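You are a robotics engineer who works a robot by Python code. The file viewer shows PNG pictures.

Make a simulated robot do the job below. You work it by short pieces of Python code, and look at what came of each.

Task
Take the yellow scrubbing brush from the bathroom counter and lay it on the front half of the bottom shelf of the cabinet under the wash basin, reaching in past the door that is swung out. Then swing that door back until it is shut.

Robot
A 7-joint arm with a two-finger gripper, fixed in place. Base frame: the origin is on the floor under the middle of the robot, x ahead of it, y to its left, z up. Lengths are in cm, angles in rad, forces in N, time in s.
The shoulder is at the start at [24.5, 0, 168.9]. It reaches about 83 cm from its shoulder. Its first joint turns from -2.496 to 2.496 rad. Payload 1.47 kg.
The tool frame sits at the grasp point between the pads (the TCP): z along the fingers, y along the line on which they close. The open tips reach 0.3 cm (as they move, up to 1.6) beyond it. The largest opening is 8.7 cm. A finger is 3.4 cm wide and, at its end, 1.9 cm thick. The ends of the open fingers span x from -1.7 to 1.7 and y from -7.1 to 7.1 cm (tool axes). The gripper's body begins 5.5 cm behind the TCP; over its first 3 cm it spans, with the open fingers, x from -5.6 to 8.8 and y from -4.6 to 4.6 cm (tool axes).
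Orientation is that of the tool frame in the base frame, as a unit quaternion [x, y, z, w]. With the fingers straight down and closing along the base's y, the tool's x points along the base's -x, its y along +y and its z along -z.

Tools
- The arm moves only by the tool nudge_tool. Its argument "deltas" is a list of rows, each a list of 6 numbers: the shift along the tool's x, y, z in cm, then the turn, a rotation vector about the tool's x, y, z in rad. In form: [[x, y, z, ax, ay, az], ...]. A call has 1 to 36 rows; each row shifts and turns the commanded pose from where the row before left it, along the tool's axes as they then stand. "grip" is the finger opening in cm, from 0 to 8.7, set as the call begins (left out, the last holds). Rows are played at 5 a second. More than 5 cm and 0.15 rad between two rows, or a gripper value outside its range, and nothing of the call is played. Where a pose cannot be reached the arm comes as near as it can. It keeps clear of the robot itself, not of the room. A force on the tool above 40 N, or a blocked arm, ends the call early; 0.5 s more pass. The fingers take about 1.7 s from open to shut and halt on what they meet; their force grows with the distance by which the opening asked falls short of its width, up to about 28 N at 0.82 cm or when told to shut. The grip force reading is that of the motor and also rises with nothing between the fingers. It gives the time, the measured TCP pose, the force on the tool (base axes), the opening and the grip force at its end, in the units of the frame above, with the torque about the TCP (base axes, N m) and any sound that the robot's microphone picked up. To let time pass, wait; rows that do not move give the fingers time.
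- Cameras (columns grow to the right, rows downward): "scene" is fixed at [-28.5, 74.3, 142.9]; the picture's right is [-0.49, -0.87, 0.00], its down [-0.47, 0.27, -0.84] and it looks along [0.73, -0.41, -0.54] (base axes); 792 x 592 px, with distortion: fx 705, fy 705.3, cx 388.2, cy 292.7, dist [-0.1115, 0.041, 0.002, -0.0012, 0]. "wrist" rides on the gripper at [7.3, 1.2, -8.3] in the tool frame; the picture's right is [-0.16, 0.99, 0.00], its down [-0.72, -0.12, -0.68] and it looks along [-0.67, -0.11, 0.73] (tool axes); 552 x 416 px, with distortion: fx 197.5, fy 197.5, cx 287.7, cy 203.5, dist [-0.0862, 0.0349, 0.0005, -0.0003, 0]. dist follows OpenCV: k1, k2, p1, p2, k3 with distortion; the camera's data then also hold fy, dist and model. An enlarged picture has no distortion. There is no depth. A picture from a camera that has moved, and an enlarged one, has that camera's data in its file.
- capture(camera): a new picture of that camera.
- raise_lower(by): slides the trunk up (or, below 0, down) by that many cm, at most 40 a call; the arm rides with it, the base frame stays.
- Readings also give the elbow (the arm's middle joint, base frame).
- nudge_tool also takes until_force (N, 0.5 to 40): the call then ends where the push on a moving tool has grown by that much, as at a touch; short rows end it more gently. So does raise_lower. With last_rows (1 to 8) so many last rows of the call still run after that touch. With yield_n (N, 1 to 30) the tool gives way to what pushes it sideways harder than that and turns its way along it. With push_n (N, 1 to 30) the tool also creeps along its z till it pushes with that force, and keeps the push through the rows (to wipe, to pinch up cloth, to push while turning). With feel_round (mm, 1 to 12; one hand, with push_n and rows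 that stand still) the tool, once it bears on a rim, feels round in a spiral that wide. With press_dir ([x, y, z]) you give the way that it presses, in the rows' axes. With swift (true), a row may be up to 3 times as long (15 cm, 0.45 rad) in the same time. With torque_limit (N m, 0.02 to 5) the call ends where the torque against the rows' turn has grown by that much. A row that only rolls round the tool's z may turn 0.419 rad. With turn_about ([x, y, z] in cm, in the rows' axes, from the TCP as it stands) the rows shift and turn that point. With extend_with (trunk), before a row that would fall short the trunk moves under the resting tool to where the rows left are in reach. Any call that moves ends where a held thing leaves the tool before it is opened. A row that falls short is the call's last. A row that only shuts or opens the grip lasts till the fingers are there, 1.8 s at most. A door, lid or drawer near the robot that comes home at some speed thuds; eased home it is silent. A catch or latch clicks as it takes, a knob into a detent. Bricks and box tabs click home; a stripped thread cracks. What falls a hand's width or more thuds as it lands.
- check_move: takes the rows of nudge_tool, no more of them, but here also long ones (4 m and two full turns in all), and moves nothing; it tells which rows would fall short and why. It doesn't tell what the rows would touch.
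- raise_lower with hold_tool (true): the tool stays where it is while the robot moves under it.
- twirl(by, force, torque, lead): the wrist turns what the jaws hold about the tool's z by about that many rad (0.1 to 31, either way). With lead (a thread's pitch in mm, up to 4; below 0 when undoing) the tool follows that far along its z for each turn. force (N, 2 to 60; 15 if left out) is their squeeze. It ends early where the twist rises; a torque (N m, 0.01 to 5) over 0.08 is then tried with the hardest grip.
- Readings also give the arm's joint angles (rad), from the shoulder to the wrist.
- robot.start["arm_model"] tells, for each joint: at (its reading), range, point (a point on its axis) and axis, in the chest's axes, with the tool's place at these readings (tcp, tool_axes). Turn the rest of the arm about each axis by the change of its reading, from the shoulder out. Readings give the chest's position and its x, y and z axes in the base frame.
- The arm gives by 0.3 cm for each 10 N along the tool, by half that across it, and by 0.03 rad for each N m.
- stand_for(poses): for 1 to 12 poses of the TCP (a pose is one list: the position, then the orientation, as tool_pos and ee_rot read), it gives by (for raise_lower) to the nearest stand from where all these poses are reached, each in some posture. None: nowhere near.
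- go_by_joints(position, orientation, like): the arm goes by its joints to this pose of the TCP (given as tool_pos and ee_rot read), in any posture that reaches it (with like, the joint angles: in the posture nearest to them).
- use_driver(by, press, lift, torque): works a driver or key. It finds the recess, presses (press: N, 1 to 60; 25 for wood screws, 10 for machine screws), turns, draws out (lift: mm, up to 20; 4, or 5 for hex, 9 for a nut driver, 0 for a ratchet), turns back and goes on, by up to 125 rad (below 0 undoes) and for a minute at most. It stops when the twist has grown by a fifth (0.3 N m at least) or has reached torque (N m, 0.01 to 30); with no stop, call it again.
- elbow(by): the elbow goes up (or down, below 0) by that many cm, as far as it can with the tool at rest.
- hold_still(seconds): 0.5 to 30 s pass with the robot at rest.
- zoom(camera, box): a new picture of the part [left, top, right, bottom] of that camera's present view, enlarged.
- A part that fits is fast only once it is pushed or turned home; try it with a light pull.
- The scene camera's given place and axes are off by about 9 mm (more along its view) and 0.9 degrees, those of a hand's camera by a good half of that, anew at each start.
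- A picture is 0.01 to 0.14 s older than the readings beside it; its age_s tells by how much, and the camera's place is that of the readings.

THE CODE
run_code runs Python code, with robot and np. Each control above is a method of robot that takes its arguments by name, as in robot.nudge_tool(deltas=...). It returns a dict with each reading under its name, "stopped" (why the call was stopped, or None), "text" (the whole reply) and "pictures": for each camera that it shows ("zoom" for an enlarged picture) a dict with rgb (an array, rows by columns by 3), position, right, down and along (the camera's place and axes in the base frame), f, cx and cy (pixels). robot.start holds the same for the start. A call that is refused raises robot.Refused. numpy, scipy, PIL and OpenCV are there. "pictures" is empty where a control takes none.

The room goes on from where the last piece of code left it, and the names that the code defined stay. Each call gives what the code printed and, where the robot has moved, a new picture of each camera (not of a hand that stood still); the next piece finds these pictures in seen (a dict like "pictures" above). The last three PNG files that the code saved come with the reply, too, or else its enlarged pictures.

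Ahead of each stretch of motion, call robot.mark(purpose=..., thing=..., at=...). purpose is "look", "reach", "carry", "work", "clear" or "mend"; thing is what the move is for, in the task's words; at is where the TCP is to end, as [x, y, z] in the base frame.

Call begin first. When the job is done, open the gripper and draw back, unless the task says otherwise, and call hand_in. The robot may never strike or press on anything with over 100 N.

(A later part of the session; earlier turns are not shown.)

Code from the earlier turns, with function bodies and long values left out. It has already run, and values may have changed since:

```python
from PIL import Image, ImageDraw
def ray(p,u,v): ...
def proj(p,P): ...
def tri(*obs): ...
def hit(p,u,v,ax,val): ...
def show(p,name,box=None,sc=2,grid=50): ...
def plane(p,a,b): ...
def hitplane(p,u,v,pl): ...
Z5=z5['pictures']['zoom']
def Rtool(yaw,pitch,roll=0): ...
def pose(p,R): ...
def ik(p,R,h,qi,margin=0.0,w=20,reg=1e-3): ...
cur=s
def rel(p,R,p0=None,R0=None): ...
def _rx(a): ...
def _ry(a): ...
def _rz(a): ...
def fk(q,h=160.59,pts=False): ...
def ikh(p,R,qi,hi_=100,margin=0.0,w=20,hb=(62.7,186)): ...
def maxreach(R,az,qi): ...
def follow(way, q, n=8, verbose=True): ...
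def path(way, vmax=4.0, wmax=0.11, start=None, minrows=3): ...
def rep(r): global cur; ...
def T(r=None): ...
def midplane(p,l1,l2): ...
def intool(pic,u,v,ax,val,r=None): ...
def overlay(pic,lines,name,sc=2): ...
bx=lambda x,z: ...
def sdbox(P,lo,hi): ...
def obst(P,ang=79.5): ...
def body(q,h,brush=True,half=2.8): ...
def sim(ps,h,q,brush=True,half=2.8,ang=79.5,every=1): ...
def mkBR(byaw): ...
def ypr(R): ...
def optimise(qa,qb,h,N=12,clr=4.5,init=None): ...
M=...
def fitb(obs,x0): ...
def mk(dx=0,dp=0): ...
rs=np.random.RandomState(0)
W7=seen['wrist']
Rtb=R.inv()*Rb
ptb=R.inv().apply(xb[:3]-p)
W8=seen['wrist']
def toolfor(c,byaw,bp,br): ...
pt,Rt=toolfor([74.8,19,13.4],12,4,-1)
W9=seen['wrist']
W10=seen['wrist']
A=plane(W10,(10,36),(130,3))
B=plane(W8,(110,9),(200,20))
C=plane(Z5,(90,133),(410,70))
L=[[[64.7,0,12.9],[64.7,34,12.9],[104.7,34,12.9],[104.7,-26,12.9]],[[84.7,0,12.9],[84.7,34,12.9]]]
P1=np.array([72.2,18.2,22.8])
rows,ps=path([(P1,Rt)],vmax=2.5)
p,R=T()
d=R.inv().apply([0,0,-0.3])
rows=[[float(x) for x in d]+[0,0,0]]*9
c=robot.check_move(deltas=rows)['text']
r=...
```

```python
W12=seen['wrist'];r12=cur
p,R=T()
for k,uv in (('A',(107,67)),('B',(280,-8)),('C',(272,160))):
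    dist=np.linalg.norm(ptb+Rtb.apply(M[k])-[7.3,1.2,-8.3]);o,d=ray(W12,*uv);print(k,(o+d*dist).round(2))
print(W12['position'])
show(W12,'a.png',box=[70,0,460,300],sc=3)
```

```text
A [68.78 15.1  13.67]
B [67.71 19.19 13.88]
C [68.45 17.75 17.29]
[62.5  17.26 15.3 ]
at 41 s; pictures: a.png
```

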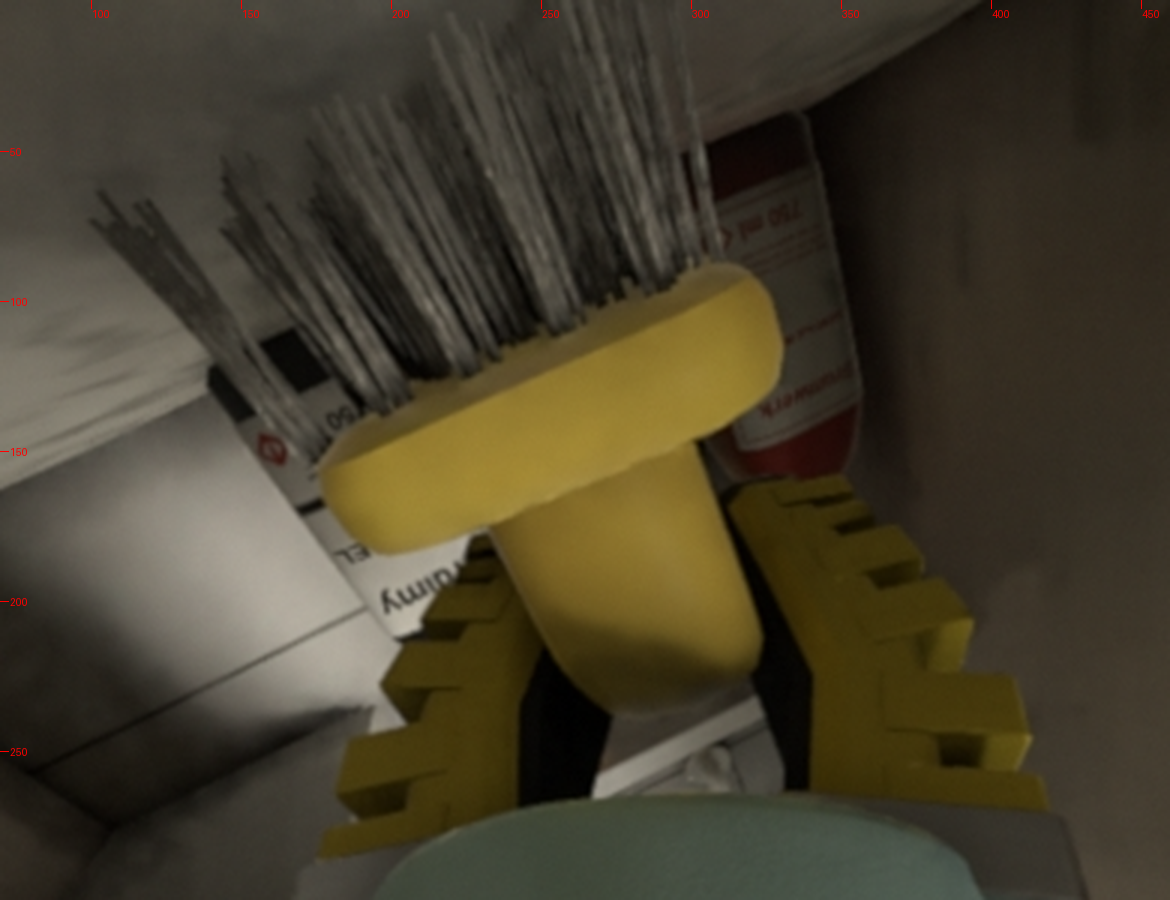

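```python
HINGE=np.array([63.0,35.6,0])
def doorpt(ang,r_,off,z):
    a=np.radians(ang);return HINGE+r_*np.array([-np.sin(a),-np.cos(a),0])+off*np.array([-np.cos(a),np.sin(a),0])+[0,0,z]
p,R=T()
wayout=[([66,16.9,23],Rtool(18,76,9)),([49.5,20,27],Rtool(8,48))]
rows,ps=path(wayout,vmax=3.3,wmax=.1)
print(len(rows),robot.check_move(deltas=rows)['text'])
q1=sim(ps,65.3,np.array(cur['joint angles']),brush=False,half=6)
for H in (115.3,):
    st=(np.array(wayout[-1][0])+[0,0,H-65.3],wayout[-1][1])
    rr=20
    wayover=[(doorpt(79.7,18,2,76.5),Rtool(-15,40)),(doorpt(79.7,rr-.5,6,73),Rtool(-26,36)),(doorpt(79.7,rr,6,66.5),Rtool(-30,35))]
    _,ps=path(wayover,start=st,vmax=3)
    print('over');q2=sim(ps,H,q1,brush=False,half=1.1)
    print('arc')
    q3=q2
    for a in np.linspace(79.7,0,9):
        t=1-a/79.7
        q3=sim([(doorpt(a,rr,2.6,66.5),Rtool(-30+30*t,35+15*t))],H,q3,brush=False,half=1.1,ang=a)
```

```text
10 every row is in reach
0 [72.2 18.1 20.7] [ 0.34  0.14 -0.28  0.05 -0.56  0.2   0.08] 0.0 [('shelf', 1.3), ('rdoor', 4.8), ('side', 9.4)]
1 [71.4 17.8 21. ] [ 0.36  0.1  -0.29  0.11 -0.77  0.16  0.23] 0.01 [('shelf', 2.3), ('rdoor', 4.8), ('side', 9.7)]
2 [69.5 17.3 21.8] [ 0.13  0.05 -0.23  0.22 -0.97  0.1   0.58] 0.02 [('shelf', 4.6), ('rdoor', 5.1), ('side', 10.1)]
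3 [66.7 16.9 22.8] [-0.24  0.01 -0.11  0.32 -0.83  0.01  0.77] 0.01 [('rdoor', 6.1), ('shelf', 7.7), ('side', 10.5)]
4 [63.9 16.9 23.6] [-0.42 -0.03 -0.06  0.39 -0.68 -0.07  0.73] 0.01 [('rdoor', 6.0), ('shelf', 8.6), ('door', 10.5)]
5 [61.  17.1 24.4] [-0.52 -0.06 -0.07  0.45 -0.63 -0.14  0.65] 0.0 [('rdoor', 6.1), ('shelf', 9.8), ('door', 9.8)]
6 [58.2 17.5 25.2] [-0.63 -0.09 -0.12  0.5  -0.66 -0.21  0.58] 0.0 [('rdoor', 7.0), ('door', 8.9), ('shelf', 11.5)]
7 [55.3 18.  25.9] [-0.77 -0.1  -0.18  0.54 -0.76 -0.28  0.54] 0.0 [('door', 7.8), ('rdoor', 9.0), ('side', 13.2)]
8 [52.4 18.9 26.5] [-0.96 -0.1  -0.24  0.57 -0.91 -0.35  0.53] 0.0 [('door', 6.4), ('rdoor', 11.6), ('handle', 13.8)]
9 [50.4 19.6 26.9] [-1.09 -0.08 -0.28  0.58 -1.01 -0.4   0.53] 0.0 [('door', 5.3), ('handle', 11.7), ('rdoor', 13.6)]
10 [49.5 20.  27. ] [-1.13 -0.07 -0.29  0.59 -1.06 -0.42  0.52] 0.0 [('door', 4.8), ('handle', 10.7), ('rdoor', 14.5)]
over
0 [49.5 20.  77. ] [-1.13 -0.07 -0.29  0.59 -1.06 -0.42  0.52] 0.0 [('basin', 8.7), ('door', 9.9), ('apron', 11.1)]
1 [49.3 20.9 77. ] [-1.15 -0.06 -0.3   0.58 -1.1  -0.43  0.57] 0.0 [('basin', 8.9), ('door', 9.0), ('handle', 10.5)]
2 [48.8 23.1 77. ] [-1.16 -0.03 -0.3   0.55 -1.18 -0.45  0.66] 0.0 [('door', 7.2), ('handle', 8.6), ('basin', 9.4)]
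3 [48.1 25.9 76.9] [-1.17  0.02 -0.3   0.5  -1.26 -0.48  0.81] 0.0 [('door', 5.7), ('handle', 6.8), ('basin', 10.1)]
4 [47.2 28.5 76.9] [-1.16  0.06 -0.3   0.45 -1.3  -0.51  0.95] 0.0 [('door', 5.6), ('handle', 6.3), ('counter', 10.0)]
5 [46.4 31.  76.8] [-1.14  0.11 -0.3   0.4  -1.31 -0.54  1.11] 0.0 [('door', 5.0), ('handle', 6.5), ('counter', 7.6)]
6 [45.4 33.2 76.6] [-1.13  0.15 -0.29  0.35 -1.26 -0.58  1.28] 0.0 [('door', 4.8), ('counter', 5.7), ('handle', 7.0)]
7 [44.4 35.4 76.2] [-1.12  0.21 -0.28  0.28 -1.16 -0.6   1.48] 0.0 [('counter', 4.3), ('door', 4.9), ('handle', 8.2)]
8 [43.2 37.5 74.3] [-1.14  0.27 -0.22  0.19 -0.93 -0.6   1.77] 0.01 [('counter', 3.7), ('door', 4.7), ('handle', 6.7)]
9 [42.6 38.  72.1] [-1.21  0.32 -0.16  0.12 -0.76 -0.57  1.95] 0.01 [('counter', 3.8), ('door', 4.1), ('handle', 4.7)]
10 [42.3 38.  69.5] [-1.38  0.37 -0.04  0.02 -0.6  -0.49  2.11] 0.15 [('handle', 2.4), ('door', 3.4), ('counter', 4.0)]
11 [42.3 38.  67.5] [-1.4   0.36 -0.02  0.01 -0.59 -0.46  2.15] 0.7 [('handle', 0.8), ('door', 2.2), ('counter', 4.3)]
12 [42.2 37.9 66.5] [-1.4   0.36 -0.02  0.01 -0.59 -0.45  2.16] 0.95 [('handle', 0.3), ('door', 1.8), ('counter', 4.5)]
arc
0 [42.9 34.6 66.5] [-1.49  0.41  0.04 -0.09 -0.59 -0.39  2.25] 0.02 [('door', -0.7), ('handle', 0.4), ('counter', 5.1)]
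0 [43.3 31.1 66.5] [-1.66  0.46  0.17 -0.22 -0.8  -0.28  2.42] 0.01 [('door', -0.2), ('handle', 0.2), ('counter', 7.8)]
0 [44.4 27.8 66.5] [-1.82  0.48  0.31 -0.28 -1.09 -0.23  2.59] 0.01 [('handle', 0.1), ('door', 0.2), ('counter', 10.5)]
0 [46.  24.7 66.5] [-2.07  0.46  0.49 -0.29 -1.28 -0.19  2.62] 0.01 [('handle', 0.1), ('door', 0.3), ('counter', 13.2)]
0 [48.2 21.9 66.5] [-2.27  0.42  0.62 -0.29 -1.34 -0.15  2.61] 0.01 [('handle', 0.2), ('door', 0.3), ('basin', 11.5)]
0 [50.8 19.6 66.5] [-2.3   0.38  0.62 -0.29 -1.42 -0.12  2.7 ] 0.51 [('door', 0.3), ('handle', 0.6), ('basin', 9.4)]
0 [53.7 17.7 66.5] [-2.33  0.33  0.62 -0.29 -1.6  -0.09  2.91] 0.7 [('door', 0.2), ('handle', 0.8), ('basin', 7.1)]
0 [57.  16.4 66.5] [-2.46  0.25  0.62 -0.28 -1.55 -0.03  3.  ] 0.41 [('door', 0.2), ('handle', 1.1), ('basin', 4.4)]
0 [60.4 15.6 66.5] [-2.46  0.2   0.6  -0.28 -0.27  0.03  1.78] 0.13 [('door', 0.2), ('handle', 1.2), ('basin', 1.9)]
at 41 s; pictures: scene, wrist
```

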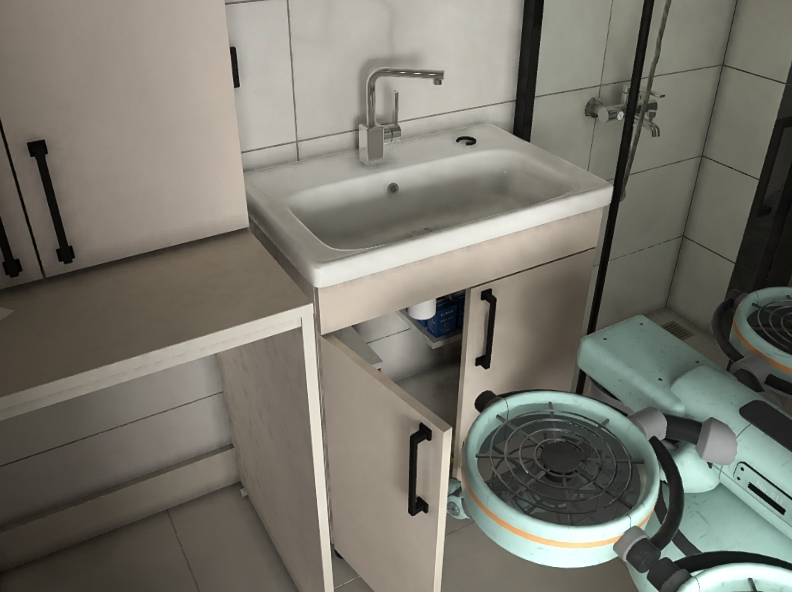

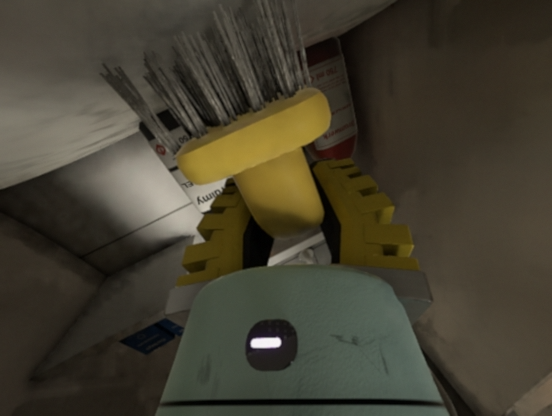

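```python
wayout=[([66,16.9,23],Rtool(18,76,9)),([52.5,18.5,28],Rtool(10,45))]
rows,ps=path(wayout,vmax=3.3,wmax=.1)
print(len(rows),robot.check_move(deltas=rows)['text'])
q1=sim(ps,65.3,np.array(cur['joint angles']),brush=False,half=6,every=3)
H=105.3;rr=20
for y0,p0_ in ((-20,25),):
    st=(np.array(wayout[-1][0])+[0,0,H-65.3],wayout[-1][1])
    wayover=[([48.5,26.5,75.5],Rtool(0,40)),(doorpt(79.7,19,3,75.5),Rtool(y0*.7,p0_+5)),(doorpt(79.7,rr,6,72),Rtool(y0,p0_)),(doorpt(79.7,rr,5.5,67),Rtool(y0,p0_))]
    rows2,ps=path(wayover,start=st,vmax=3)
    print('over');q2=sim(ps,H,q1,brush=False,half=1.1)
    print('arc')
    q3=q2;arc=[]
    for a in np.linspace(79.7,0,9):
        t=1-a/79.7;arc.append((doorpt(a,rr,2.6,67-2*t),Rtool(y0*(1-t),p0_+(52-p0_)*t)))
        q3=sim(arc[-1:],H,q3,brush=False,half=1.1,ang=a)
    rows3,_=path(arc,start=wayover[-1],vmax=4.5)
    print(len(rows+rows2+rows3),robot.check_move(deltas=rows+rows2+rows3)['text'])
```

```text
10 every row is in reach
0 [72.2 18.1 20.7] [ 0.34  0.14 -0.28  0.05 -0.56  0.2   0.08] 0.0 [('shelf', 1.3), ('rdoor', 4.8), ('side', 9.4)]
3 [66.4 16.9 22.9] [-0.27  0.   -0.1   0.33 -0.79 -0.    0.75] 0.01 [('rdoor', 6.2), ('shelf', 7.8), ('side', 10.5)]
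6 [58.9 17.1 25.6] [-0.62 -0.08 -0.08  0.51 -0.55 -0.24  0.53] 0.0 [('rdoor', 6.5), ('door', 9.4), ('shelf', 11.7)]
9 [53.1 18.3 27.8] [-0.93 -0.08 -0.18  0.6  -0.73 -0.46  0.38] 0.0 [('door', 7.1), ('rdoor', 10.6), ('handle', 12.6)]
10 [52.5 18.5 28. ] [-0.96 -0.07 -0.19  0.61 -0.76 -0.48  0.36] 0.0 [('door', 6.8), ('rdoor', 11.2), ('handle', 11.9)]
over
0 [52.5 18.5 68. ] [-0.96 -0.07 -0.19  0.61 -0.76 -0.48  0.36] 0.0 [('basin', 7.4), ('apron', 8.3), ('door', 8.6)]
1 [52.3 19.  68.8] [-1.   -0.06 -0.19  0.61 -0.8  -0.5   0.37] 0.0 [('basin', 7.5), ('door', 8.1), ('apron', 8.4)]
2 [51.7 20.2 70.7] [-1.09 -0.03 -0.19  0.62 -0.9  -0.54  0.38] 0.0 [('door', 7.3), ('basin', 7.9), ('apron', 8.9)]
3 [50.7 22.1 73.1] [-1.19  0.01 -0.19  0.62 -1.03 -0.58  0.39] 0.0 [('door', 6.4), ('handle', 7.8), ('basin', 8.7)]
4 [49.7 24.1 74.8] [-1.25  0.06 -0.19  0.6  -1.13 -0.62  0.43] 0.0 [('door', 5.6), ('handle', 7.0), ('basin', 9.1)]
5 [48.6 26.3 75.5] [-1.29  0.1  -0.19  0.57 -1.19 -0.64  0.51] 0.0 [('door', 5.3), ('handle', 6.4), ('basin', 9.9)]
6 [47.3 28.7 75.5] [-1.3   0.13 -0.2   0.53 -1.22 -0.66  0.63] 0.0 [('door', 4.3), ('handle', 6.3), ('counter', 9.8)]
7 [45.9 31.4 75.5] [-1.27  0.17 -0.24  0.48 -1.26 -0.68  0.78] 0.0 [('door', 3.7), ('handle', 6.9), ('counter', 7.4)]
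8 [44.5 33.9 75.5] [-1.16  0.21 -0.34  0.42 -1.33 -0.68  0.94] 0.0 [('door', 3.8), ('counter', 5.5), ('handle', 7.9)]
9 [43.3 36.1 75.1] [-0.98  0.24 -0.45  0.35 -1.34 -0.68  1.15] 0.01 [('door', 4.4), ('counter', 4.5), ('handle', 7.0)]
10 [42.3 37.8 72.6] [-0.92  0.26 -0.43  0.29 -1.15 -0.68  1.38] 0.0 [('counter', 4.1), ('door', 4.2), ('handle', 5.2)]
11 [42.3 37.9 70. ] [-0.92  0.25 -0.41  0.28 -1.09 -0.65  1.44] 0.0 [('door', 3.3), ('handle', 3.3), ('counter', 4.1)]
12 [42.3 37.6 67.9] [-0.92  0.24 -0.39  0.27 -1.06 -0.63  1.47] 0.0 [('handle', 1.8), ('door', 1.9), ('counter', 4.2)]
13 [42.3 37.4 67. ] [-0.91  0.23 -0.39  0.27 -1.05 -0.62  1.48] 0.0 [('handle', 1.3), ('door', 1.4), ('counter', 4.2)]
arc
0 [42.9 34.6 67. ] [-0.93  0.19 -0.41  0.33 -1.19 -0.62  1.33] 0.0 [('door', -1.3), ('handle', 1.3), ('counter', 5.4)]
0 [43.3 31.1 66.8] [-1.01  0.13 -0.41  0.39 -1.32 -0.6   1.16] 0.0 [('door', -1.1), ('handle', 0.8), ('counter', 8.1)]
0 [44.4 27.8 66.5] [-1.07  0.09 -0.41  0.44 -1.38 -0.57  1.02] 0.0 [('door', -0.5), ('handle', 0.5), ('counter', 10.8)]
0 [46.  24.7 66.2] [-1.09  0.05 -0.39  0.49 -1.38 -0.54  0.9 ] 0.0 [('door', 0.1), ('handle', 0.2), ('basin', 12.4)]
0 [48.2 21.9 66. ] [-1.07  0.02 -0.37  0.52 -1.32 -0.51  0.8 ] 0.0 [('handle', 0.2), ('door', 0.3), ('basin', 11.0)]
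0 [50.8 19.6 65.8] [-0.99 -0.01 -0.34  0.53 -1.23 -0.47  0.7 ] 0.0 [('handle', 0.2), ('door', 0.3), ('basin', 9.1)]
0 [53.7 17.7 65.5] [-0.87 -0.03 -0.3   0.53 -1.1  -0.43  0.61] 0.0 [('door', 0.3), ('handle', 0.4), ('basin', 7.1)]
0 [57.  16.4 65.2] [-0.73 -0.03 -0.26  0.52 -0.96 -0.39  0.53] 0.0 [('door', 0.3), ('handle', 0.7), ('basin', 5.1)]
0 [60.4 15.6 65. ] [-0.59 -0.02 -0.21  0.49 -0.81 -0.35  0.47] 0.0 [('door', 0.3), ('handle', 1.3), ('apron', 3.0)]
32 every row is in reach
at 41 s; pictures: scene, wrist
```

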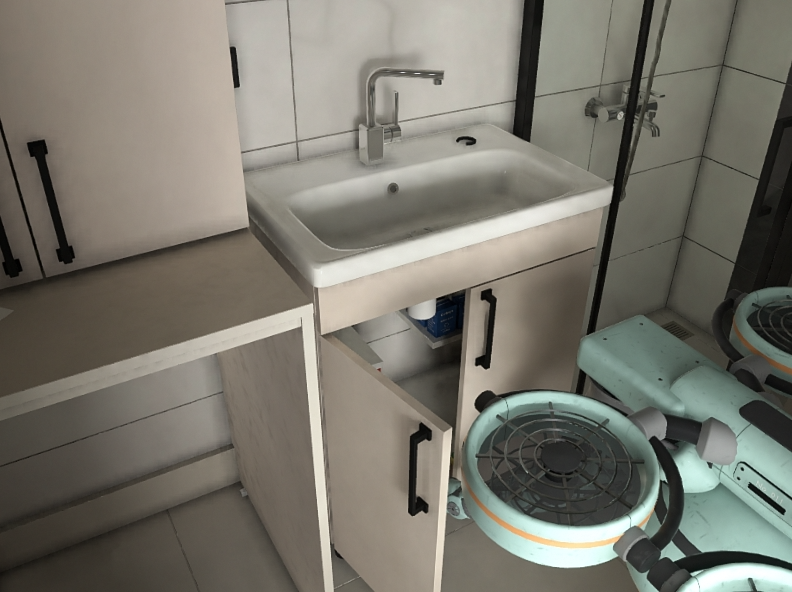

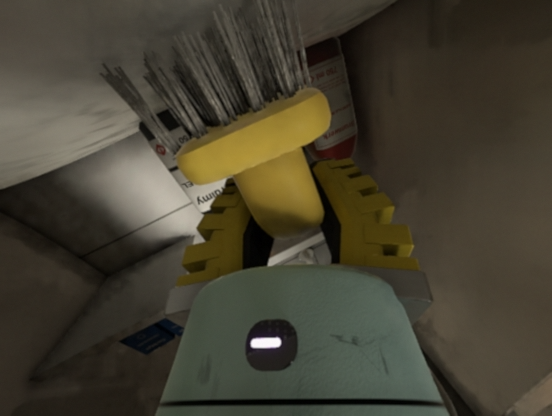

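```python
robot.mark(purpose='clear',thing='yellow scrubbing brush',at=[52.5,18.5,28])
r=rep(robot.nudge_tool(deltas=[[0,0,0,0,0,0]],grip=6.0))
W13=robot.capture(camera='wrist')['pictures']['wrist'];Image.fromarray(W13['rgb']).save('a.png')
if r['opening']>5.3:
    rows,ps=path(wayout,vmax=3.0,wmax=.1)
    c=robot.check_move(deltas=rows)['text'];print(c)
    if c.startswith('every'): r=rep(robot.nudge_tool(deltas=rows))
```

```text
{'stopped': None, 't': 42.4, 'tool_pos': [72.39, 17.98, 20.71], 'ee_rot': [-0.059, 0.757, 0.172, 0.628], 'force': [0.8, -0.3, 0.0], 'wrist_torque': [0.0, -0.01, 0.0], 'opening': 6.13, 'grip_force': 3.7, 'joint angles': [0.361, 0.134, -0.284, 0.061, -0.609, 0.188, 0.105], 'elbow': [41.16, 5.98, 33.58], 'chest position': [-0.12, 0.0, 65.18]}
{'mean force': [-0.16, -0.21, 0.12], "joints allow a turn about the tool's z of": [3.142, -3.142], 'trunk travel left (down, up)': [-2.7, 121.3]}
every row is in reach
{'stopped': None, 't': 45.4, 'tool_pos': [52.29, 18.32, 28.06], 'ee_rot': [-0.079, 0.921, 0.036, 0.381], 'force': [0.8, -0.8, 0.7], 'wrist_torque': [0.01, -0.02, 0.01], 'opening': 6.13, 'grip_force': 3.6, 'joint angles': [-0.939, -0.084, 0.168, 0.627, -0.283, -0.576, 0.822], 'elbow': [30.92, 2.36, 36.28], 'chest position': [-0.02, 0.01, 65.15]}
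{"joints allow a turn about the tool's z of": [3.142, -4.363], 'trunk travel left (down, up)': [-2.7, 121.3]}
at 45 s; pictures: scene, wrist, a.png
```

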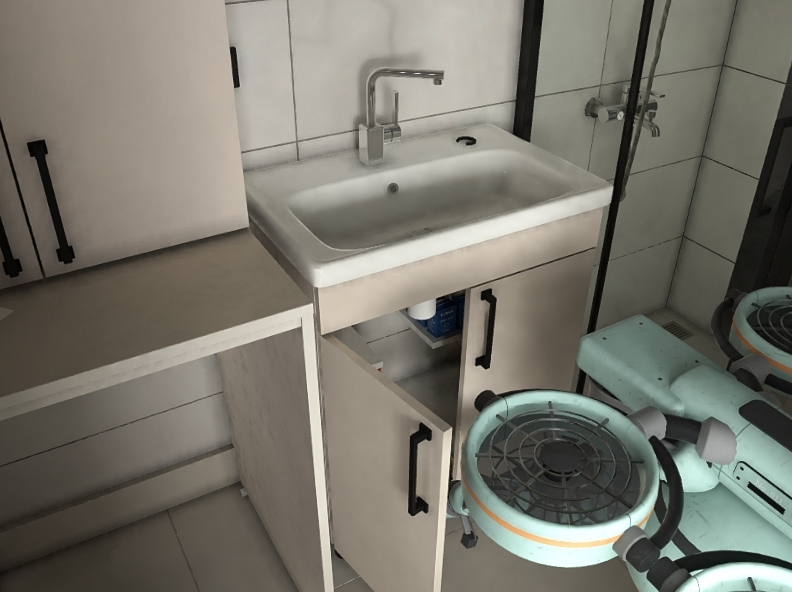

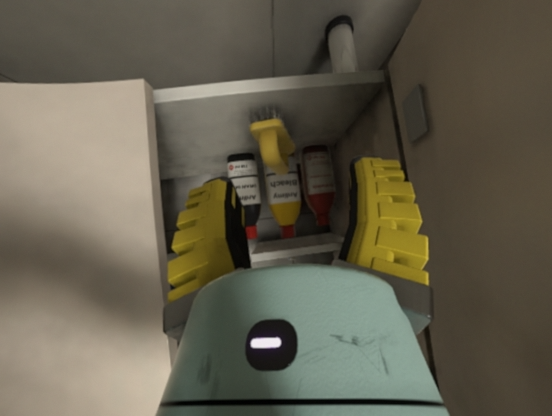

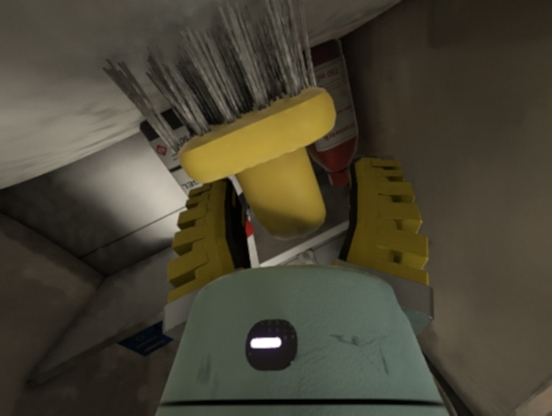

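```python
W14=seen['wrist'];r14=cur
Z13=robot.zoom(camera='wrist',box=[200,70,350,183])['pictures']['zoom']
show(Z13,'a.png',sc=2)
q=np.array(cur['joint angles'])
for hh in np.linspace(65.3,105.3,9):
    P,rad=body(q,hh,False,6);D={k:round(float((v-rad).min()),1) for k,v in obst(P).items()};print(round(hh),sorted(D.items(),key=lambda x:x[1])[:3])
print(fk(q,105.3,True).round(1))
```

```text
65 [('door', 6.8), ('rdoor', 11.4), ('handle', 11.9)]
70 [('door', 6.8), ('handle', 10.2), ('rdoor', 11.4)]
75 [('door', 6.8), ('handle', 9.9), ('rdoor', 11.4)]
80 [('door', 6.8), ('handle', 9.9), ('rdoor', 11.4)]
85 [('door', 6.8), ('handle', 9.9), ('rhandle', 11.1)]
90 [('door', 6.8), ('handle', 9.9), ('rhandle', 11.0)]
95 [('door', 6.8), ('handle', 9.9), ('apron', 10.3)]
100 [('door', 6.8), ('basin', 9.5), ('apron', 9.8)]
105 [('door', 6.8), ('basin', 7.6), ('apron', 7.7)]
[[ 24.5   0.  113.8]
 [ 24.5   0.  105.3]
 [ 24.3  -0.3 100.6]
 [ 23.8  -1.   96. ]
 [ 23.1  -1.9  91.4]
 [ 23.1  -3.3  86.9]
 [ 23.7  -5.1  82.6]
 [ 25.7  -4.4  78.5]
 [ 28.5  -1.5  76. ]
 [ 30.8   2.6  76.2]
 [ 31.9   6.2  79. ]
 [ 33.1   9.9  81.8]
 [ 35.9  13.6  82.6]
 [ 39.5  16.1  81. ]
 [ 43.7  16.9  76.8]
 [ 52.2  18.4  68.1]]
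at 45 s; pictures: a.png
```

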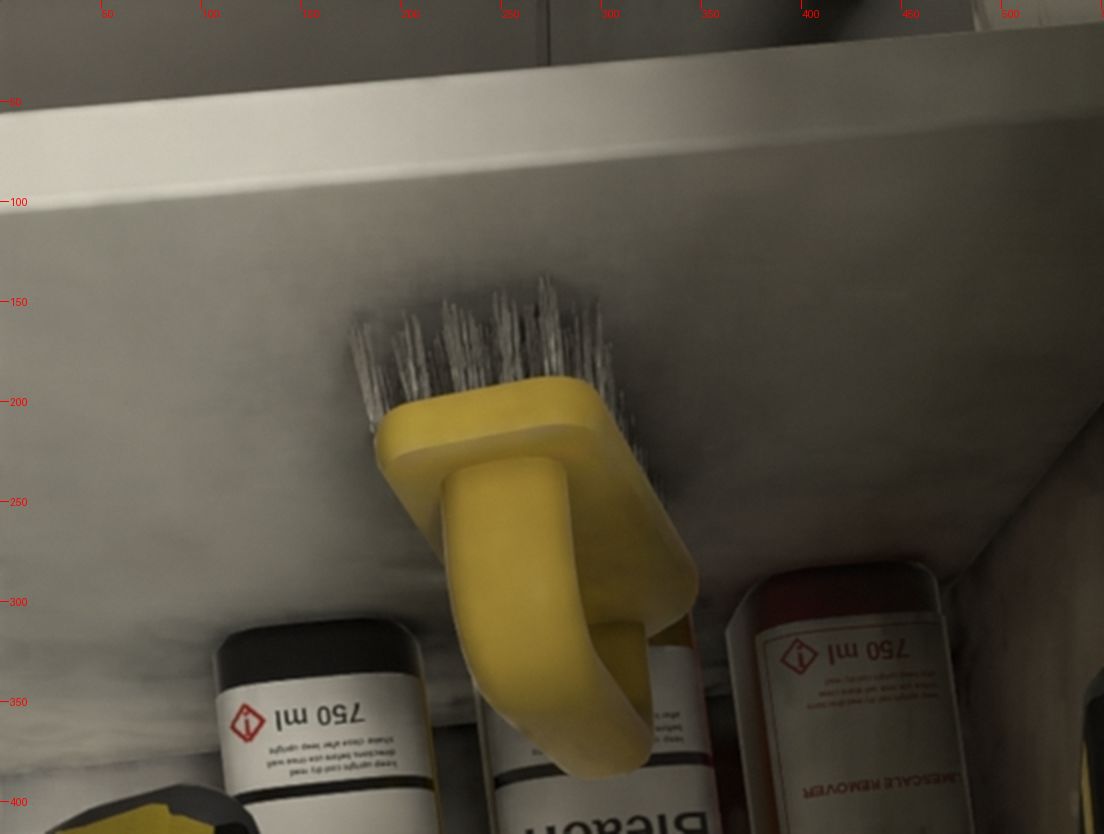

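```python
print('edge',hit(Z13,230,87,2,13.3),'heel tufts',hit(Z13,178,158,2,13.3),hit(Z13,272,139,2,13.3),'base near',hit(Z13,280,212,2,16.65),'far post',hit(Z13,305,311,2,16.7),'bottle',hit(Z13,160,309,2,13.3),'back',hit(Z13,60,382,2,13.3))
def body(q,h,brush=False,half=0):
    P=fk(q,h,True);p,R=fk(q,h)
    pts=list(P[1:-1]);rad=[5.]*len(pts)
    L=[((8.2,1.2,-9.4),2.3),((-5,0,-8),2.2),((5.5,1,-10),1)]
    L+=[((3.6*np.cos(a),3.6*np.sin(a),z),0.9) for a in np.arange(12)*np.pi/6 for z in (-6.4,-9.5)]
    for c,r_ in L: pts.append(p+R@np.array(c));rad.append(r_)
    return np.array(pts),np.array(rad)
# closed fingers: corner lines
FG=np.array([[sx*(1.7+0.4*t),sy*w,1.4-6.6*t] for t,w in zip(np.linspace(0,1,7),(1.9,2.6,3.2,3.7,4.1,4.3,4.4)) for sx in (-1,1) for sy in (-1,1)])
def fclear(p,R,ang=79.7): 
    return sorted({k:round(float(v.min()),1) for k,v in obst(p+R.apply(FG),ang).items()}.items(),key=lambda x:x[1])[:2]
def contact(a,r_,z,R):
    n=doorpt(a,0,1,0)-HINGE;F=R.apply(FG);m=F[:,2]+z<70
    i=np.argmin(np.where(m,F@n,99));return doorpt(a,r_,0.4-(F@n)[i],z),FG[i]
rr=18.0;y0,p0_=-22,27
def arcpose(a):
    t=1-a/79.7;R=Rtool(y0*(1-max(t,0)**1.5),p0_+(52-p0_)*t)
    return contact(a,rr,67.5-2*t,R)[0],R
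pA,RA=arcpose(79.7);nA=doorpt(79.7,0,1,0)-HINGE
p,R=T();st=(p+[0,0,40],R)
wayover=[([49,26,75],Rtool(0,43)),(doorpt(79.7,17.5,2.5,75),Rtool(-14,34)),(pA+2*nA+[0,0,4],RA),(pA+1.5*nA,RA)]
rows2,ps=path(wayover,start=st,vmax=3)
print(robot.check_move(deltas=rows2)['text'])
q2=sim(ps,105.3,q)
print([fclear(*x) for x in ps])
q3=q2
for a in np.linspace(79.7,0,9):
    x=arcpose(a);q3=sim([x],105.3,q3,ang=a);print('    ',fclear(*x,a),contact(a,rr,x[0][2],x[1])[1])
```

```text
edge [64.72 17.74 13.3 ] heel tufts [69.07 15.28 13.3 ] [68.21 19.18 13.3 ] base near [67.5  19.12 16.65] far post [80.31 20.56 16.7 ] bottle [87.82 11.31 13.3 ] back [105.75  -0.97  13.3 ]
every row is in reach
0 [52.3 18.3 68.1] [-0.93 -0.09  0.17  0.63 -0.28 -0.57  0.82] 0.0 [('basin', 7.5), ('door', 9.6), ('apron', 10.0)]
1 [52.1 18.9 68.9] [-0.96 -0.08  0.17  0.63 -0.3  -0.6   0.82] 0.0 [('basin', 7.7), ('door', 9.2), ('apron', 10.2)]
2 [51.5 20.2 70.9] [-1.05 -0.05  0.15  0.64 -0.38 -0.64  0.81] 0.01 [('door', 7.8), ('basin', 8.2), ('handle', 9.2)]
3 [50.6 22.2 73.2] [-1.2  -0.01  0.05  0.63 -0.66 -0.68  0.69] 0.01 [('door', 6.1), ('handle', 7.5), ('basin', 9.0)]
4 [49.7 24.4 74.7] [-1.3   0.05 -0.04  0.6  -0.92 -0.68  0.61] 0.0 [('door', 4.9), ('handle', 6.3), ('basin', 9.8)]
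5 [48.7 26.8 75. ] [-1.34  0.09 -0.08  0.56 -1.04 -0.68  0.67] 0.0 [('door', 4.1), ('handle', 5.1), ('basin', 10.7)]
6 [47.5 29.7 75. ] [-1.34  0.14 -0.13  0.51 -1.13 -0.68  0.77] 0.0 [('door', 4.6), ('handle', 5.2), ('counter', 9.5)]
7 [46.2 32.6 75. ] [-1.28  0.19 -0.21  0.45 -1.2  -0.68  0.9 ] 0.0 [('handle', 6.0), ('door', 6.7), ('counter', 7.0)]
8 [45.3 35.1 75. ] [-1.14  0.23 -0.31  0.38 -1.25 -0.68  1.07] 0.0 [('counter', 4.9), ('handle', 7.7), ('door', 8.2)]
9 [44.5 37.4 73.2] [-0.97  0.27 -0.38  0.3  -1.14 -0.68  1.34] 0.01 [('counter', 3.3), ('handle', 7.7), ('door', 8.2)]
10 [44.3 38.1 70.6] [-0.95  0.27 -0.35  0.27 -1.01 -0.66  1.47] 0.0 [('counter', 2.9), ('handle', 5.7), ('door', 6.5)]
11 [44.3 37.8 68.5] [-0.95  0.26 -0.34  0.26 -0.98 -0.64  1.5 ] 0.0 [('counter', 3.0), ('handle', 4.0), ('door', 4.6)]
12 [44.3 37.6 67.5] [-0.95  0.26 -0.33  0.26 -0.98 -0.63  1.51] 0.0 [('counter', 3.1), ('handle', 3.1), ('door', 3.7)]
[[('apron', 7.8), ('door', 9.4)], [('apron', 7.9), ('door', 8.8)], [('door', 7.7), ('apron', 8.5)], [('door', 6.6), ('basin', 8.9)], [('door', 5.6), ('basin', 8.9)], [('door', 4.0), ('basin', 9.7)], [('door', 2.8), ('counter', 9.2)], [('door', 2.9), ('counter', 6.4)], [('door', 3.0), ('counter', 4.3)], [('counter', 2.5), ('door', 3.4)], [('counter', 2.1), ('door', 2.4)], [('door', 1.7), ('counter', 2.2)], [('door', 1.2), ('counter', 2.3)]]
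0 [44.6 36.1 67.5] [-0.94  0.23 -0.35  0.29 -1.05 -0.63  1.43] 0.0 [('handle', 2.5), ('door', 2.8), ('counter', 3.9)]
     [('door', -0.1), ('handle', 2.8)] [-1.83333333 -3.2        -0.8       ]
0 [44.9 32.8 67.2] [-1.    0.18 -0.35  0.35 -1.2  -0.62  1.29] 0.0 [('handle', 2.6), ('door', 2.9), ('counter', 6.5)]
     [('door', -0.1), ('handle', 2.3)] [-1.9 -3.7 -1.9]
0 [45.8 29.4 67. ] [-1.05  0.13 -0.35  0.4  -1.29 -0.6   1.16] 0.0 [('handle', 2.3), ('door', 3.0), ('counter', 9.2)]
     [('door', -0.1), ('handle', 1.9)] [-1.76666667 -2.6         0.3       ]
0 [47.1 26.5 66.8] [-1.07  0.09 -0.33  0.45 -1.31 -0.58  1.04] 0.0 [('handle', 2.4), ('door', 3.4), ('counter', 11.4)]
     [('door', -0.1), ('handle', 1.8)] [-1.7 -1.9  1.4]
0 [49.  23.8 66.5] [-1.06  0.05 -0.31  0.48 -1.29 -0.54  0.94] 0.0 [('handle', 2.9), ('door', 3.7), ('basin', 10.2)]
     [('door', -0.1), ('handle', 2.3)] [-1.7 -1.9  1.4]
0 [51.3 21.5 66.2] [-1.01  0.03 -0.29  0.5  -1.22 -0.51  0.84] 0.0 [('handle', 3.0), ('door', 4.0), ('basin', 8.5)]
     [('door', -0.1), ('handle', 2.8)] [-1.7 -1.9  1.4]
0 [54.1 19.7 66. ] [-0.92  0.   -0.25  0.51 -1.12 -0.47  0.75] 0.0 [('handle', 3.4), ('door', 4.3), ('basin', 6.6)]
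     [('door', -0.1), ('handle', 3.4)] [-1.7 -1.9  1.4]
0 [57.2 18.3 65.8] [-0.8  -0.01 -0.21  0.5  -0.98 -0.42  0.66] 0.0 [('handle', 3.9), ('door', 4.5), ('basin', 4.6)]
     [('door', -0.1), ('handle', 3.6)] [-1.7 -1.9  1.4]
0 [60.5 17.6 65.5] [-0.68 -0.   -0.17  0.49 -0.83 -0.38  0.57] 0.0 [('apron', 3.0), ('basin', 3.1), ('door', 4.5)]
     [('door', -0.1), ('apron', 2.9)] [-1.7 -1.9  1.4]
at 45 s; pictures: scene, wrist
```

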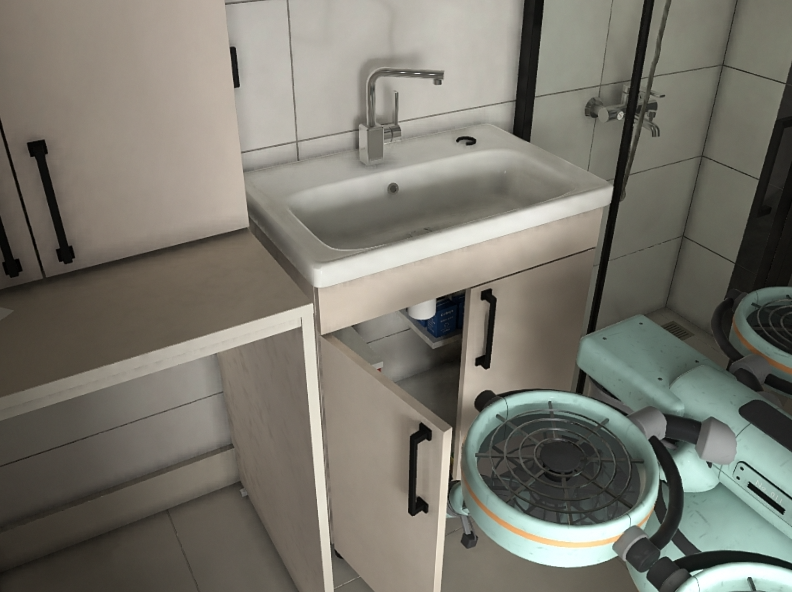

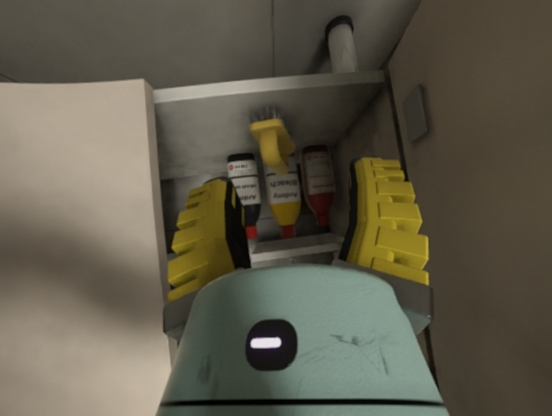

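```python
rr=19.0;y0,p0_=-22,30
pA,RA=arcpose(79.7)
robot.mark(purpose='reach',thing='cabinet door',at=[float(x) for x in pA.round(1)])
r=rep(robot.raise_lower(by=40))
wo=[([49.3,26.5,75],-2,48),(doorpt(79.7,18.3,2.5,75),-14,40),(pA+1.8*nA+[0,0,4],y0+1,p0_+2),(pA+1.3*nA,y0,p0_)]
for i in range(6):
    rows2,ps=path([(np.array(p)+rs.randn(3)*.4,Rtool(y+rs.randn(),pt_+rs.randn())) for p,y,pt_ in wo],vmax=2.6);print(robot.check_move(deltas=rows2)['text'])
rows2,ps=path([(p,Rtool(y,pt_)) for p,y,pt_ in wo],vmax=2.6);print(robot.check_move(deltas=rows2)['text'])
q2=sim(ps,105.2,np.array(cur['joint angles']))
print([fclear(*x) for x in ps])
q3=q2
for a in np.linspace(79.7,0,9):
    x=arcpose(a);q3=sim([x],105.2,q3,ang=a);print('    ',fclear(*x,a),contact(a,rr,x[0][2],x[1])[1])
```

```text
{'stopped': None, 't': 50.8, 'tool_pos': [52.25, 18.47, 67.95], 'ee_rot': [-0.08, 0.921, 0.035, 0.381], 'force': [-0.2, -0.8, 0.2], 'wrist_torque': [-0.03, 0.01, -0.01], 'opening': 6.13, 'grip_force': 3.8, 'joint angles': [-0.935, -0.082, 0.178, 0.627, -0.264, -0.578, 0.833], 'elbow': [31.17, 2.56, 75.88], 'chest position': [0.03, -0.03, 105.04]}
{'trunk travel left (down, up)': [-42.7, 81.3]}
every row is in reach
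every row is in reach
every row is in reach
every row is in reach
every row is in reach
every row is in reach
every row is in reach
0 [52.2 18.5 68. ] [-0.94 -0.08  0.18  0.63 -0.27 -0.58  0.84] 0.0 [('basin', 7.6), ('door', 9.4), ('apron', 10.0)]
1 [52.1 18.9 68.7] [-0.97 -0.08  0.18  0.63 -0.29 -0.59  0.85] 0.0 [('basin', 7.7), ('door', 9.0), ('apron', 10.2)]
2 [51.8 20.1 70.3] [-1.05 -0.06  0.18  0.63 -0.35 -0.63  0.88] 0.0 [('door', 7.8), ('basin', 8.1), ('handle', 9.2)]
3 [51.2 21.8 72.4] [-1.17 -0.03  0.18  0.63 -0.45 -0.68  0.89] 0.0 [('door', 5.9), ('handle', 7.3), ('basin', 8.9)]
4 [50.5 23.6 73.9] [-1.29  0.01  0.06  0.61 -0.76 -0.68  0.76] 0.01 [('door', 4.4), ('handle', 5.9), ('basin', 9.6)]
5 [49.7 25.5 74.9] [-1.36  0.05  0.01  0.58 -0.92 -0.68  0.75] 0.0 [('door', 3.4), ('handle', 4.7), ('basin', 10.5)]
6 [48.8 27.4 75. ] [-1.41  0.09 -0.02  0.54 -1.01 -0.68  0.81] 0.0 [('door', 2.9), ('handle', 3.8), ('basin', 11.3)]
7 [47.6 29.6 75. ] [-1.42  0.12 -0.06  0.5  -1.09 -0.68  0.88] 0.0 [('door', 3.4), ('handle', 3.9), ('counter', 9.5)]
8 [46.2 31.9 75. ] [-1.4   0.17 -0.12  0.46 -1.17 -0.68  0.96] 0.0 [('handle', 4.5), ('door', 5.1), ('counter', 7.9)]
9 [45. 34. 75.] [-1.33  0.2  -0.2   0.41 -1.24 -0.68  1.06] 0.0 [('handle', 5.7), ('counter', 6.4), ('door', 7.1)]
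10 [44.1 35.9 74.5] [-1.2   0.24 -0.29  0.35 -1.26 -0.68  1.2 ] 0.0 [('counter', 5.3), ('handle', 7.3), ('door', 8.0)]
11 [43.4 37.5 72.3] [-1.1   0.26 -0.31  0.3  -1.12 -0.68  1.4 ] 0.0 [('counter', 4.5), ('handle', 6.3), ('door', 7.3)]
12 [43.3 37.6 70.1] [-1.07  0.26 -0.3   0.28 -1.04 -0.66  1.47] 0.0 [('counter', 4.2), ('handle', 4.6), ('door', 5.8)]
13 [43.4 37.4 68.3] [-1.06  0.25 -0.29  0.28 -1.01 -0.65  1.51] 0.0 [('handle', 3.0), ('counter', 4.2), ('door', 4.3)]
14 [43.4 37.2 67.5] [-1.06  0.25 -0.29  0.27 -1.   -0.64  1.52] 0.0 [('handle', 2.3), ('door', 3.6), ('counter', 4.3)]
[[('apron', 7.9), ('door', 9.2)], [('apron', 7.9), ('door', 8.7)], [('door', 7.6), ('apron', 8.2)], [('door', 6.4), ('apron', 8.8)], [('door', 5.7), ('basin', 8.5)], [('door', 4.9), ('basin', 8.7)], [('door', 3.6), ('basin', 9.4)], [('door', 2.8), ('counter', 9.2)], [('door', 2.9), ('counter', 7.2)], [('door', 2.8), ('counter', 5.6)], [('door', 2.9), ('counter', 4.3)], [('door', 2.9), ('counter', 3.3)], [('door', 2.0), ('handle', 3.1)], [('door', 1.4), ('handle', 2.1)], [('door', 1.0), ('handle', 1.7)]]
0 [43.6 35.9 67.5] [-1.06  0.23 -0.3   0.3  -1.05 -0.64  1.45] 0.0 [('handle', 1.7), ('door', 2.7), ('counter', 4.9)]
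     [('door', -0.1), ('handle', 1.7)] [-1.83333333 -3.2        -0.8       ]
0 [43.9 32.4 67.2] [-1.11  0.17 -0.3   0.37 -1.19 -0.64  1.31] 0.0 [('handle', 1.7), ('door', 2.8), ('counter', 7.5)]
     [('door', -0.1), ('handle', 1.2)] [-1.9 -3.7 -1.9]
0 [44.9 28.9 67. ] [-1.15  0.12 -0.3   0.42 -1.26 -0.62  1.18] 0.0 [('handle', 1.5), ('door', 3.1), ('counter', 10.0)]
     [('door', -0.1), ('handle', 0.9)] [-1.76666667 -2.6         0.3       ]
0 [46.4 25.8 66.8] [-1.17  0.08 -0.28  0.46 -1.28 -0.59  1.07] 0.0 [('handle', 1.7), ('door', 3.4), ('counter', 12.4)]
     [('door', -0.1), ('handle', 0.9)] [-1.7 -1.9  1.4]
0 [48.4 23.1 66.5] [-1.15  0.04 -0.26  0.5  -1.25 -0.56  0.97] 0.0 [('handle', 2.1), ('door', 3.8), ('basin', 11.1)]
     [('door', -0.1), ('handle', 1.5)] [-1.7 -1.9  1.4]
0 [50.9 20.7 66.2] [-1.08  0.01 -0.24  0.52 -1.17 -0.53  0.87] 0.0 [('handle', 2.2), ('door', 4.1), ('basin', 9.2)]
     [('door', -0.1), ('handle', 2.0)] [-1.7 -1.9  1.4]
0 [53.8 18.7 66. ] [-0.97 -0.01 -0.2   0.52 -1.05 -0.49  0.78] 0.0 [('handle', 2.6), ('door', 4.3), ('basin', 7.0)]
     [('door', -0.1), ('handle', 2.5)] [-1.7 -1.9  1.4]
0 [57.  17.4 65.8] [-0.83 -0.02 -0.16  0.52 -0.9  -0.44  0.68] 0.0 [('handle', 3.1), ('door', 4.5), ('basin', 4.8)]
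     [('door', -0.1), ('handle', 2.6)] [-1.7 -1.9  1.4]
0 [60.5 16.6 65.5] [-0.69 -0.01 -0.11  0.5  -0.74 -0.39  0.6 ] 0.0 [('apron', 3.0), ('basin', 3.1), ('handle', 3.7)]
     [('door', -0.1), ('handle', 2.7)] [-1.7 -1.9  1.4]
at 51 s; pictures: scene, wrist
```

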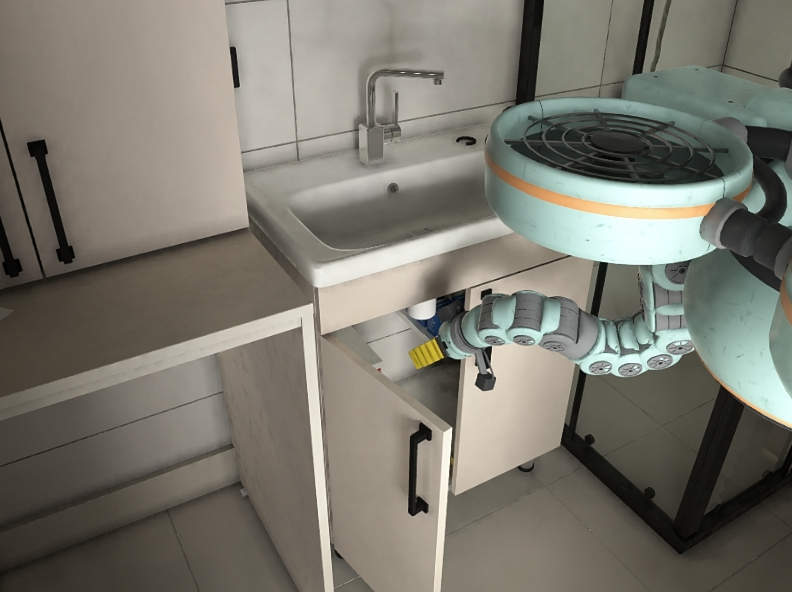

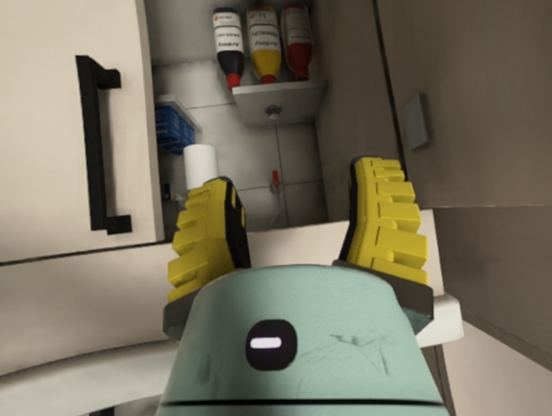

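```python
rr=18.5;y0,p0_=-22,29
pA,RA=arcpose(79.7)
wo=[([49.3,26.5,75.3],-2,46),(doorpt(79.7,18,2.5,75.3),-14,39),(pA+1.8*nA+[0,0,4],y0+1,p0_+2),(pA+1.3*nA,y0,p0_)]
rows2,ps=path([(p,Rtool(y,pt_)) for p,y,pt_ in wo],vmax=2.6)
c=robot.check_move(deltas=rows2)['text'];print(c)
robot.mark(purpose='reach',thing='cabinet door',at=[float(x) for x in (pA+1.3*nA).round(1)])
if c.startswith('every'): r=rep(robot.nudge_tool(deltas=rows2,grip=0))
Z14=robot.zoom(camera='scene',box=[280,280,560,490])['pictures']['zoom']
```

```text
every row is in reach
{'stopped': None, 't': 54.0, 'tool_pos': [43.97, 37.04, 67.49], 'ee_rot': [0.186, 0.95, -0.048, 0.247], 'force': [1.1, 0.7, 0.3], 'wrist_torque': [0.01, 0.04, 0.0], 'opening': 0.01, 'grip_force': 18.6, 'joint angles': [-0.892, 0.246, -0.391, 0.25, -1.107, -0.625, 1.527], 'elbow': [27.99, 25.98, 85.04], 'chest position': [0.02, -0.1, 104.91]}
{"joints allow a turn about the tool's z of": [1.396, -4.887], 'trunk travel left (down, up)': [-42.7, 81.3]}
at 54 s; pictures: scene, wrist, 309_zoom.png
```

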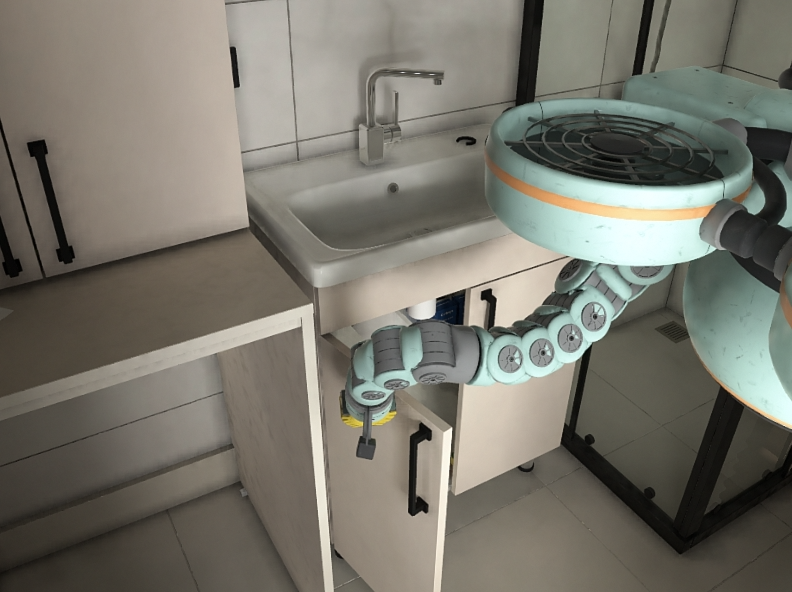

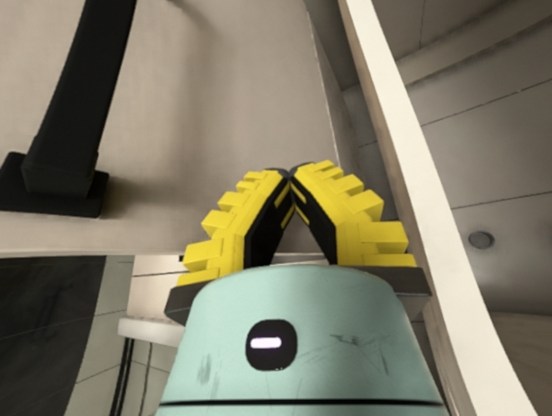

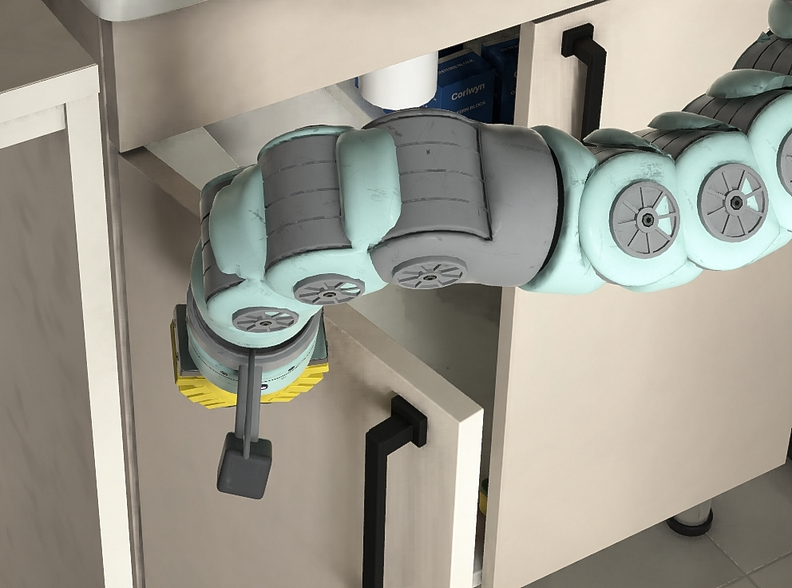

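```python
arc=[arcpose(a) for a in np.linspace(79.7,7,10)]
rows,ps=path(arc,vmax=1.3)
c=robot.check_move(deltas=rows)['text'];print(len(rows),c)
q3=sim(ps,105.1,np.array(cur['joint angles']),ang=None,every=5)
robot.mark(purpose='work',thing='cabinet door',at=[float(x) for x in arcpose(0)[0].round(1)])
if c.startswith('every'): r=rep(robot.nudge_tool(deltas=rows))
Z15=robot.zoom(camera='scene',box=[280,260,600,592])['pictures']['zoom']
```

```text
22 every row is in reach
0 [44.  37.  67.5] [-0.89  0.25 -0.39  0.25 -1.1  -0.62  1.53] 0.0 [('counter', 3.8), ('basin', 13.3), ('apron', 15.8)]
5 [44.5 31.9 67.2] [-0.95  0.16 -0.43  0.35 -1.37 -0.6   1.28] 0.0 [('counter', 7.5), ('basin', 13.3), ('apron', 15.7)]
10 [46.9 25.9 66.7] [-1.02  0.08 -0.42  0.44 -1.48 -0.54  1.03] 0.0 [('basin', 11.9), ('counter', 12.1), ('apron', 14.2)]
15 [51.2 21.  66.2] [-0.96  0.01 -0.38  0.5  -1.37 -0.46  0.8 ] 0.0 [('basin', 8.8), ('apron', 10.9), ('counter', 16.1)]
20 [56.8 17.9 65.8] [-0.74 -0.01 -0.31  0.5  -1.11 -0.38  0.57] 0.0 [('basin', 4.9), ('apron', 6.1), ('rdoor', 13.6)]
22 [58.1 17.6 65.7] [-0.69 -0.01 -0.3   0.5  -1.04 -0.37  0.53] 0.0 [('basin', 4.2), ('apron', 5.0), ('rdoor', 12.4)]
{'stopped': None, 't': 59.0, 'tool_pos': [57.96, 17.8, 65.62], 'ee_rot': [0.019, 0.907, -0.01, 0.421], 'force': [-0.1, 0.0, 0.2], 'wrist_torque': [0.03, 0.0, 0.0], 'opening': 0.01, 'grip_force': 18.6, 'joint angles': [-0.721, -0.012, -0.258, 0.503, -0.995, -0.387, 0.553], 'elbow': [27.43, 11.92, 75.87], 'chest position': [0.02, -0.1, 104.91]}
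{"joints allow a turn about the tool's z of": [2.618, -4.538], 'trunk travel left (down, up)': [-42.7, 81.3]}
at 59 s; pictures: scene, wrist, 313_zoom.png
```

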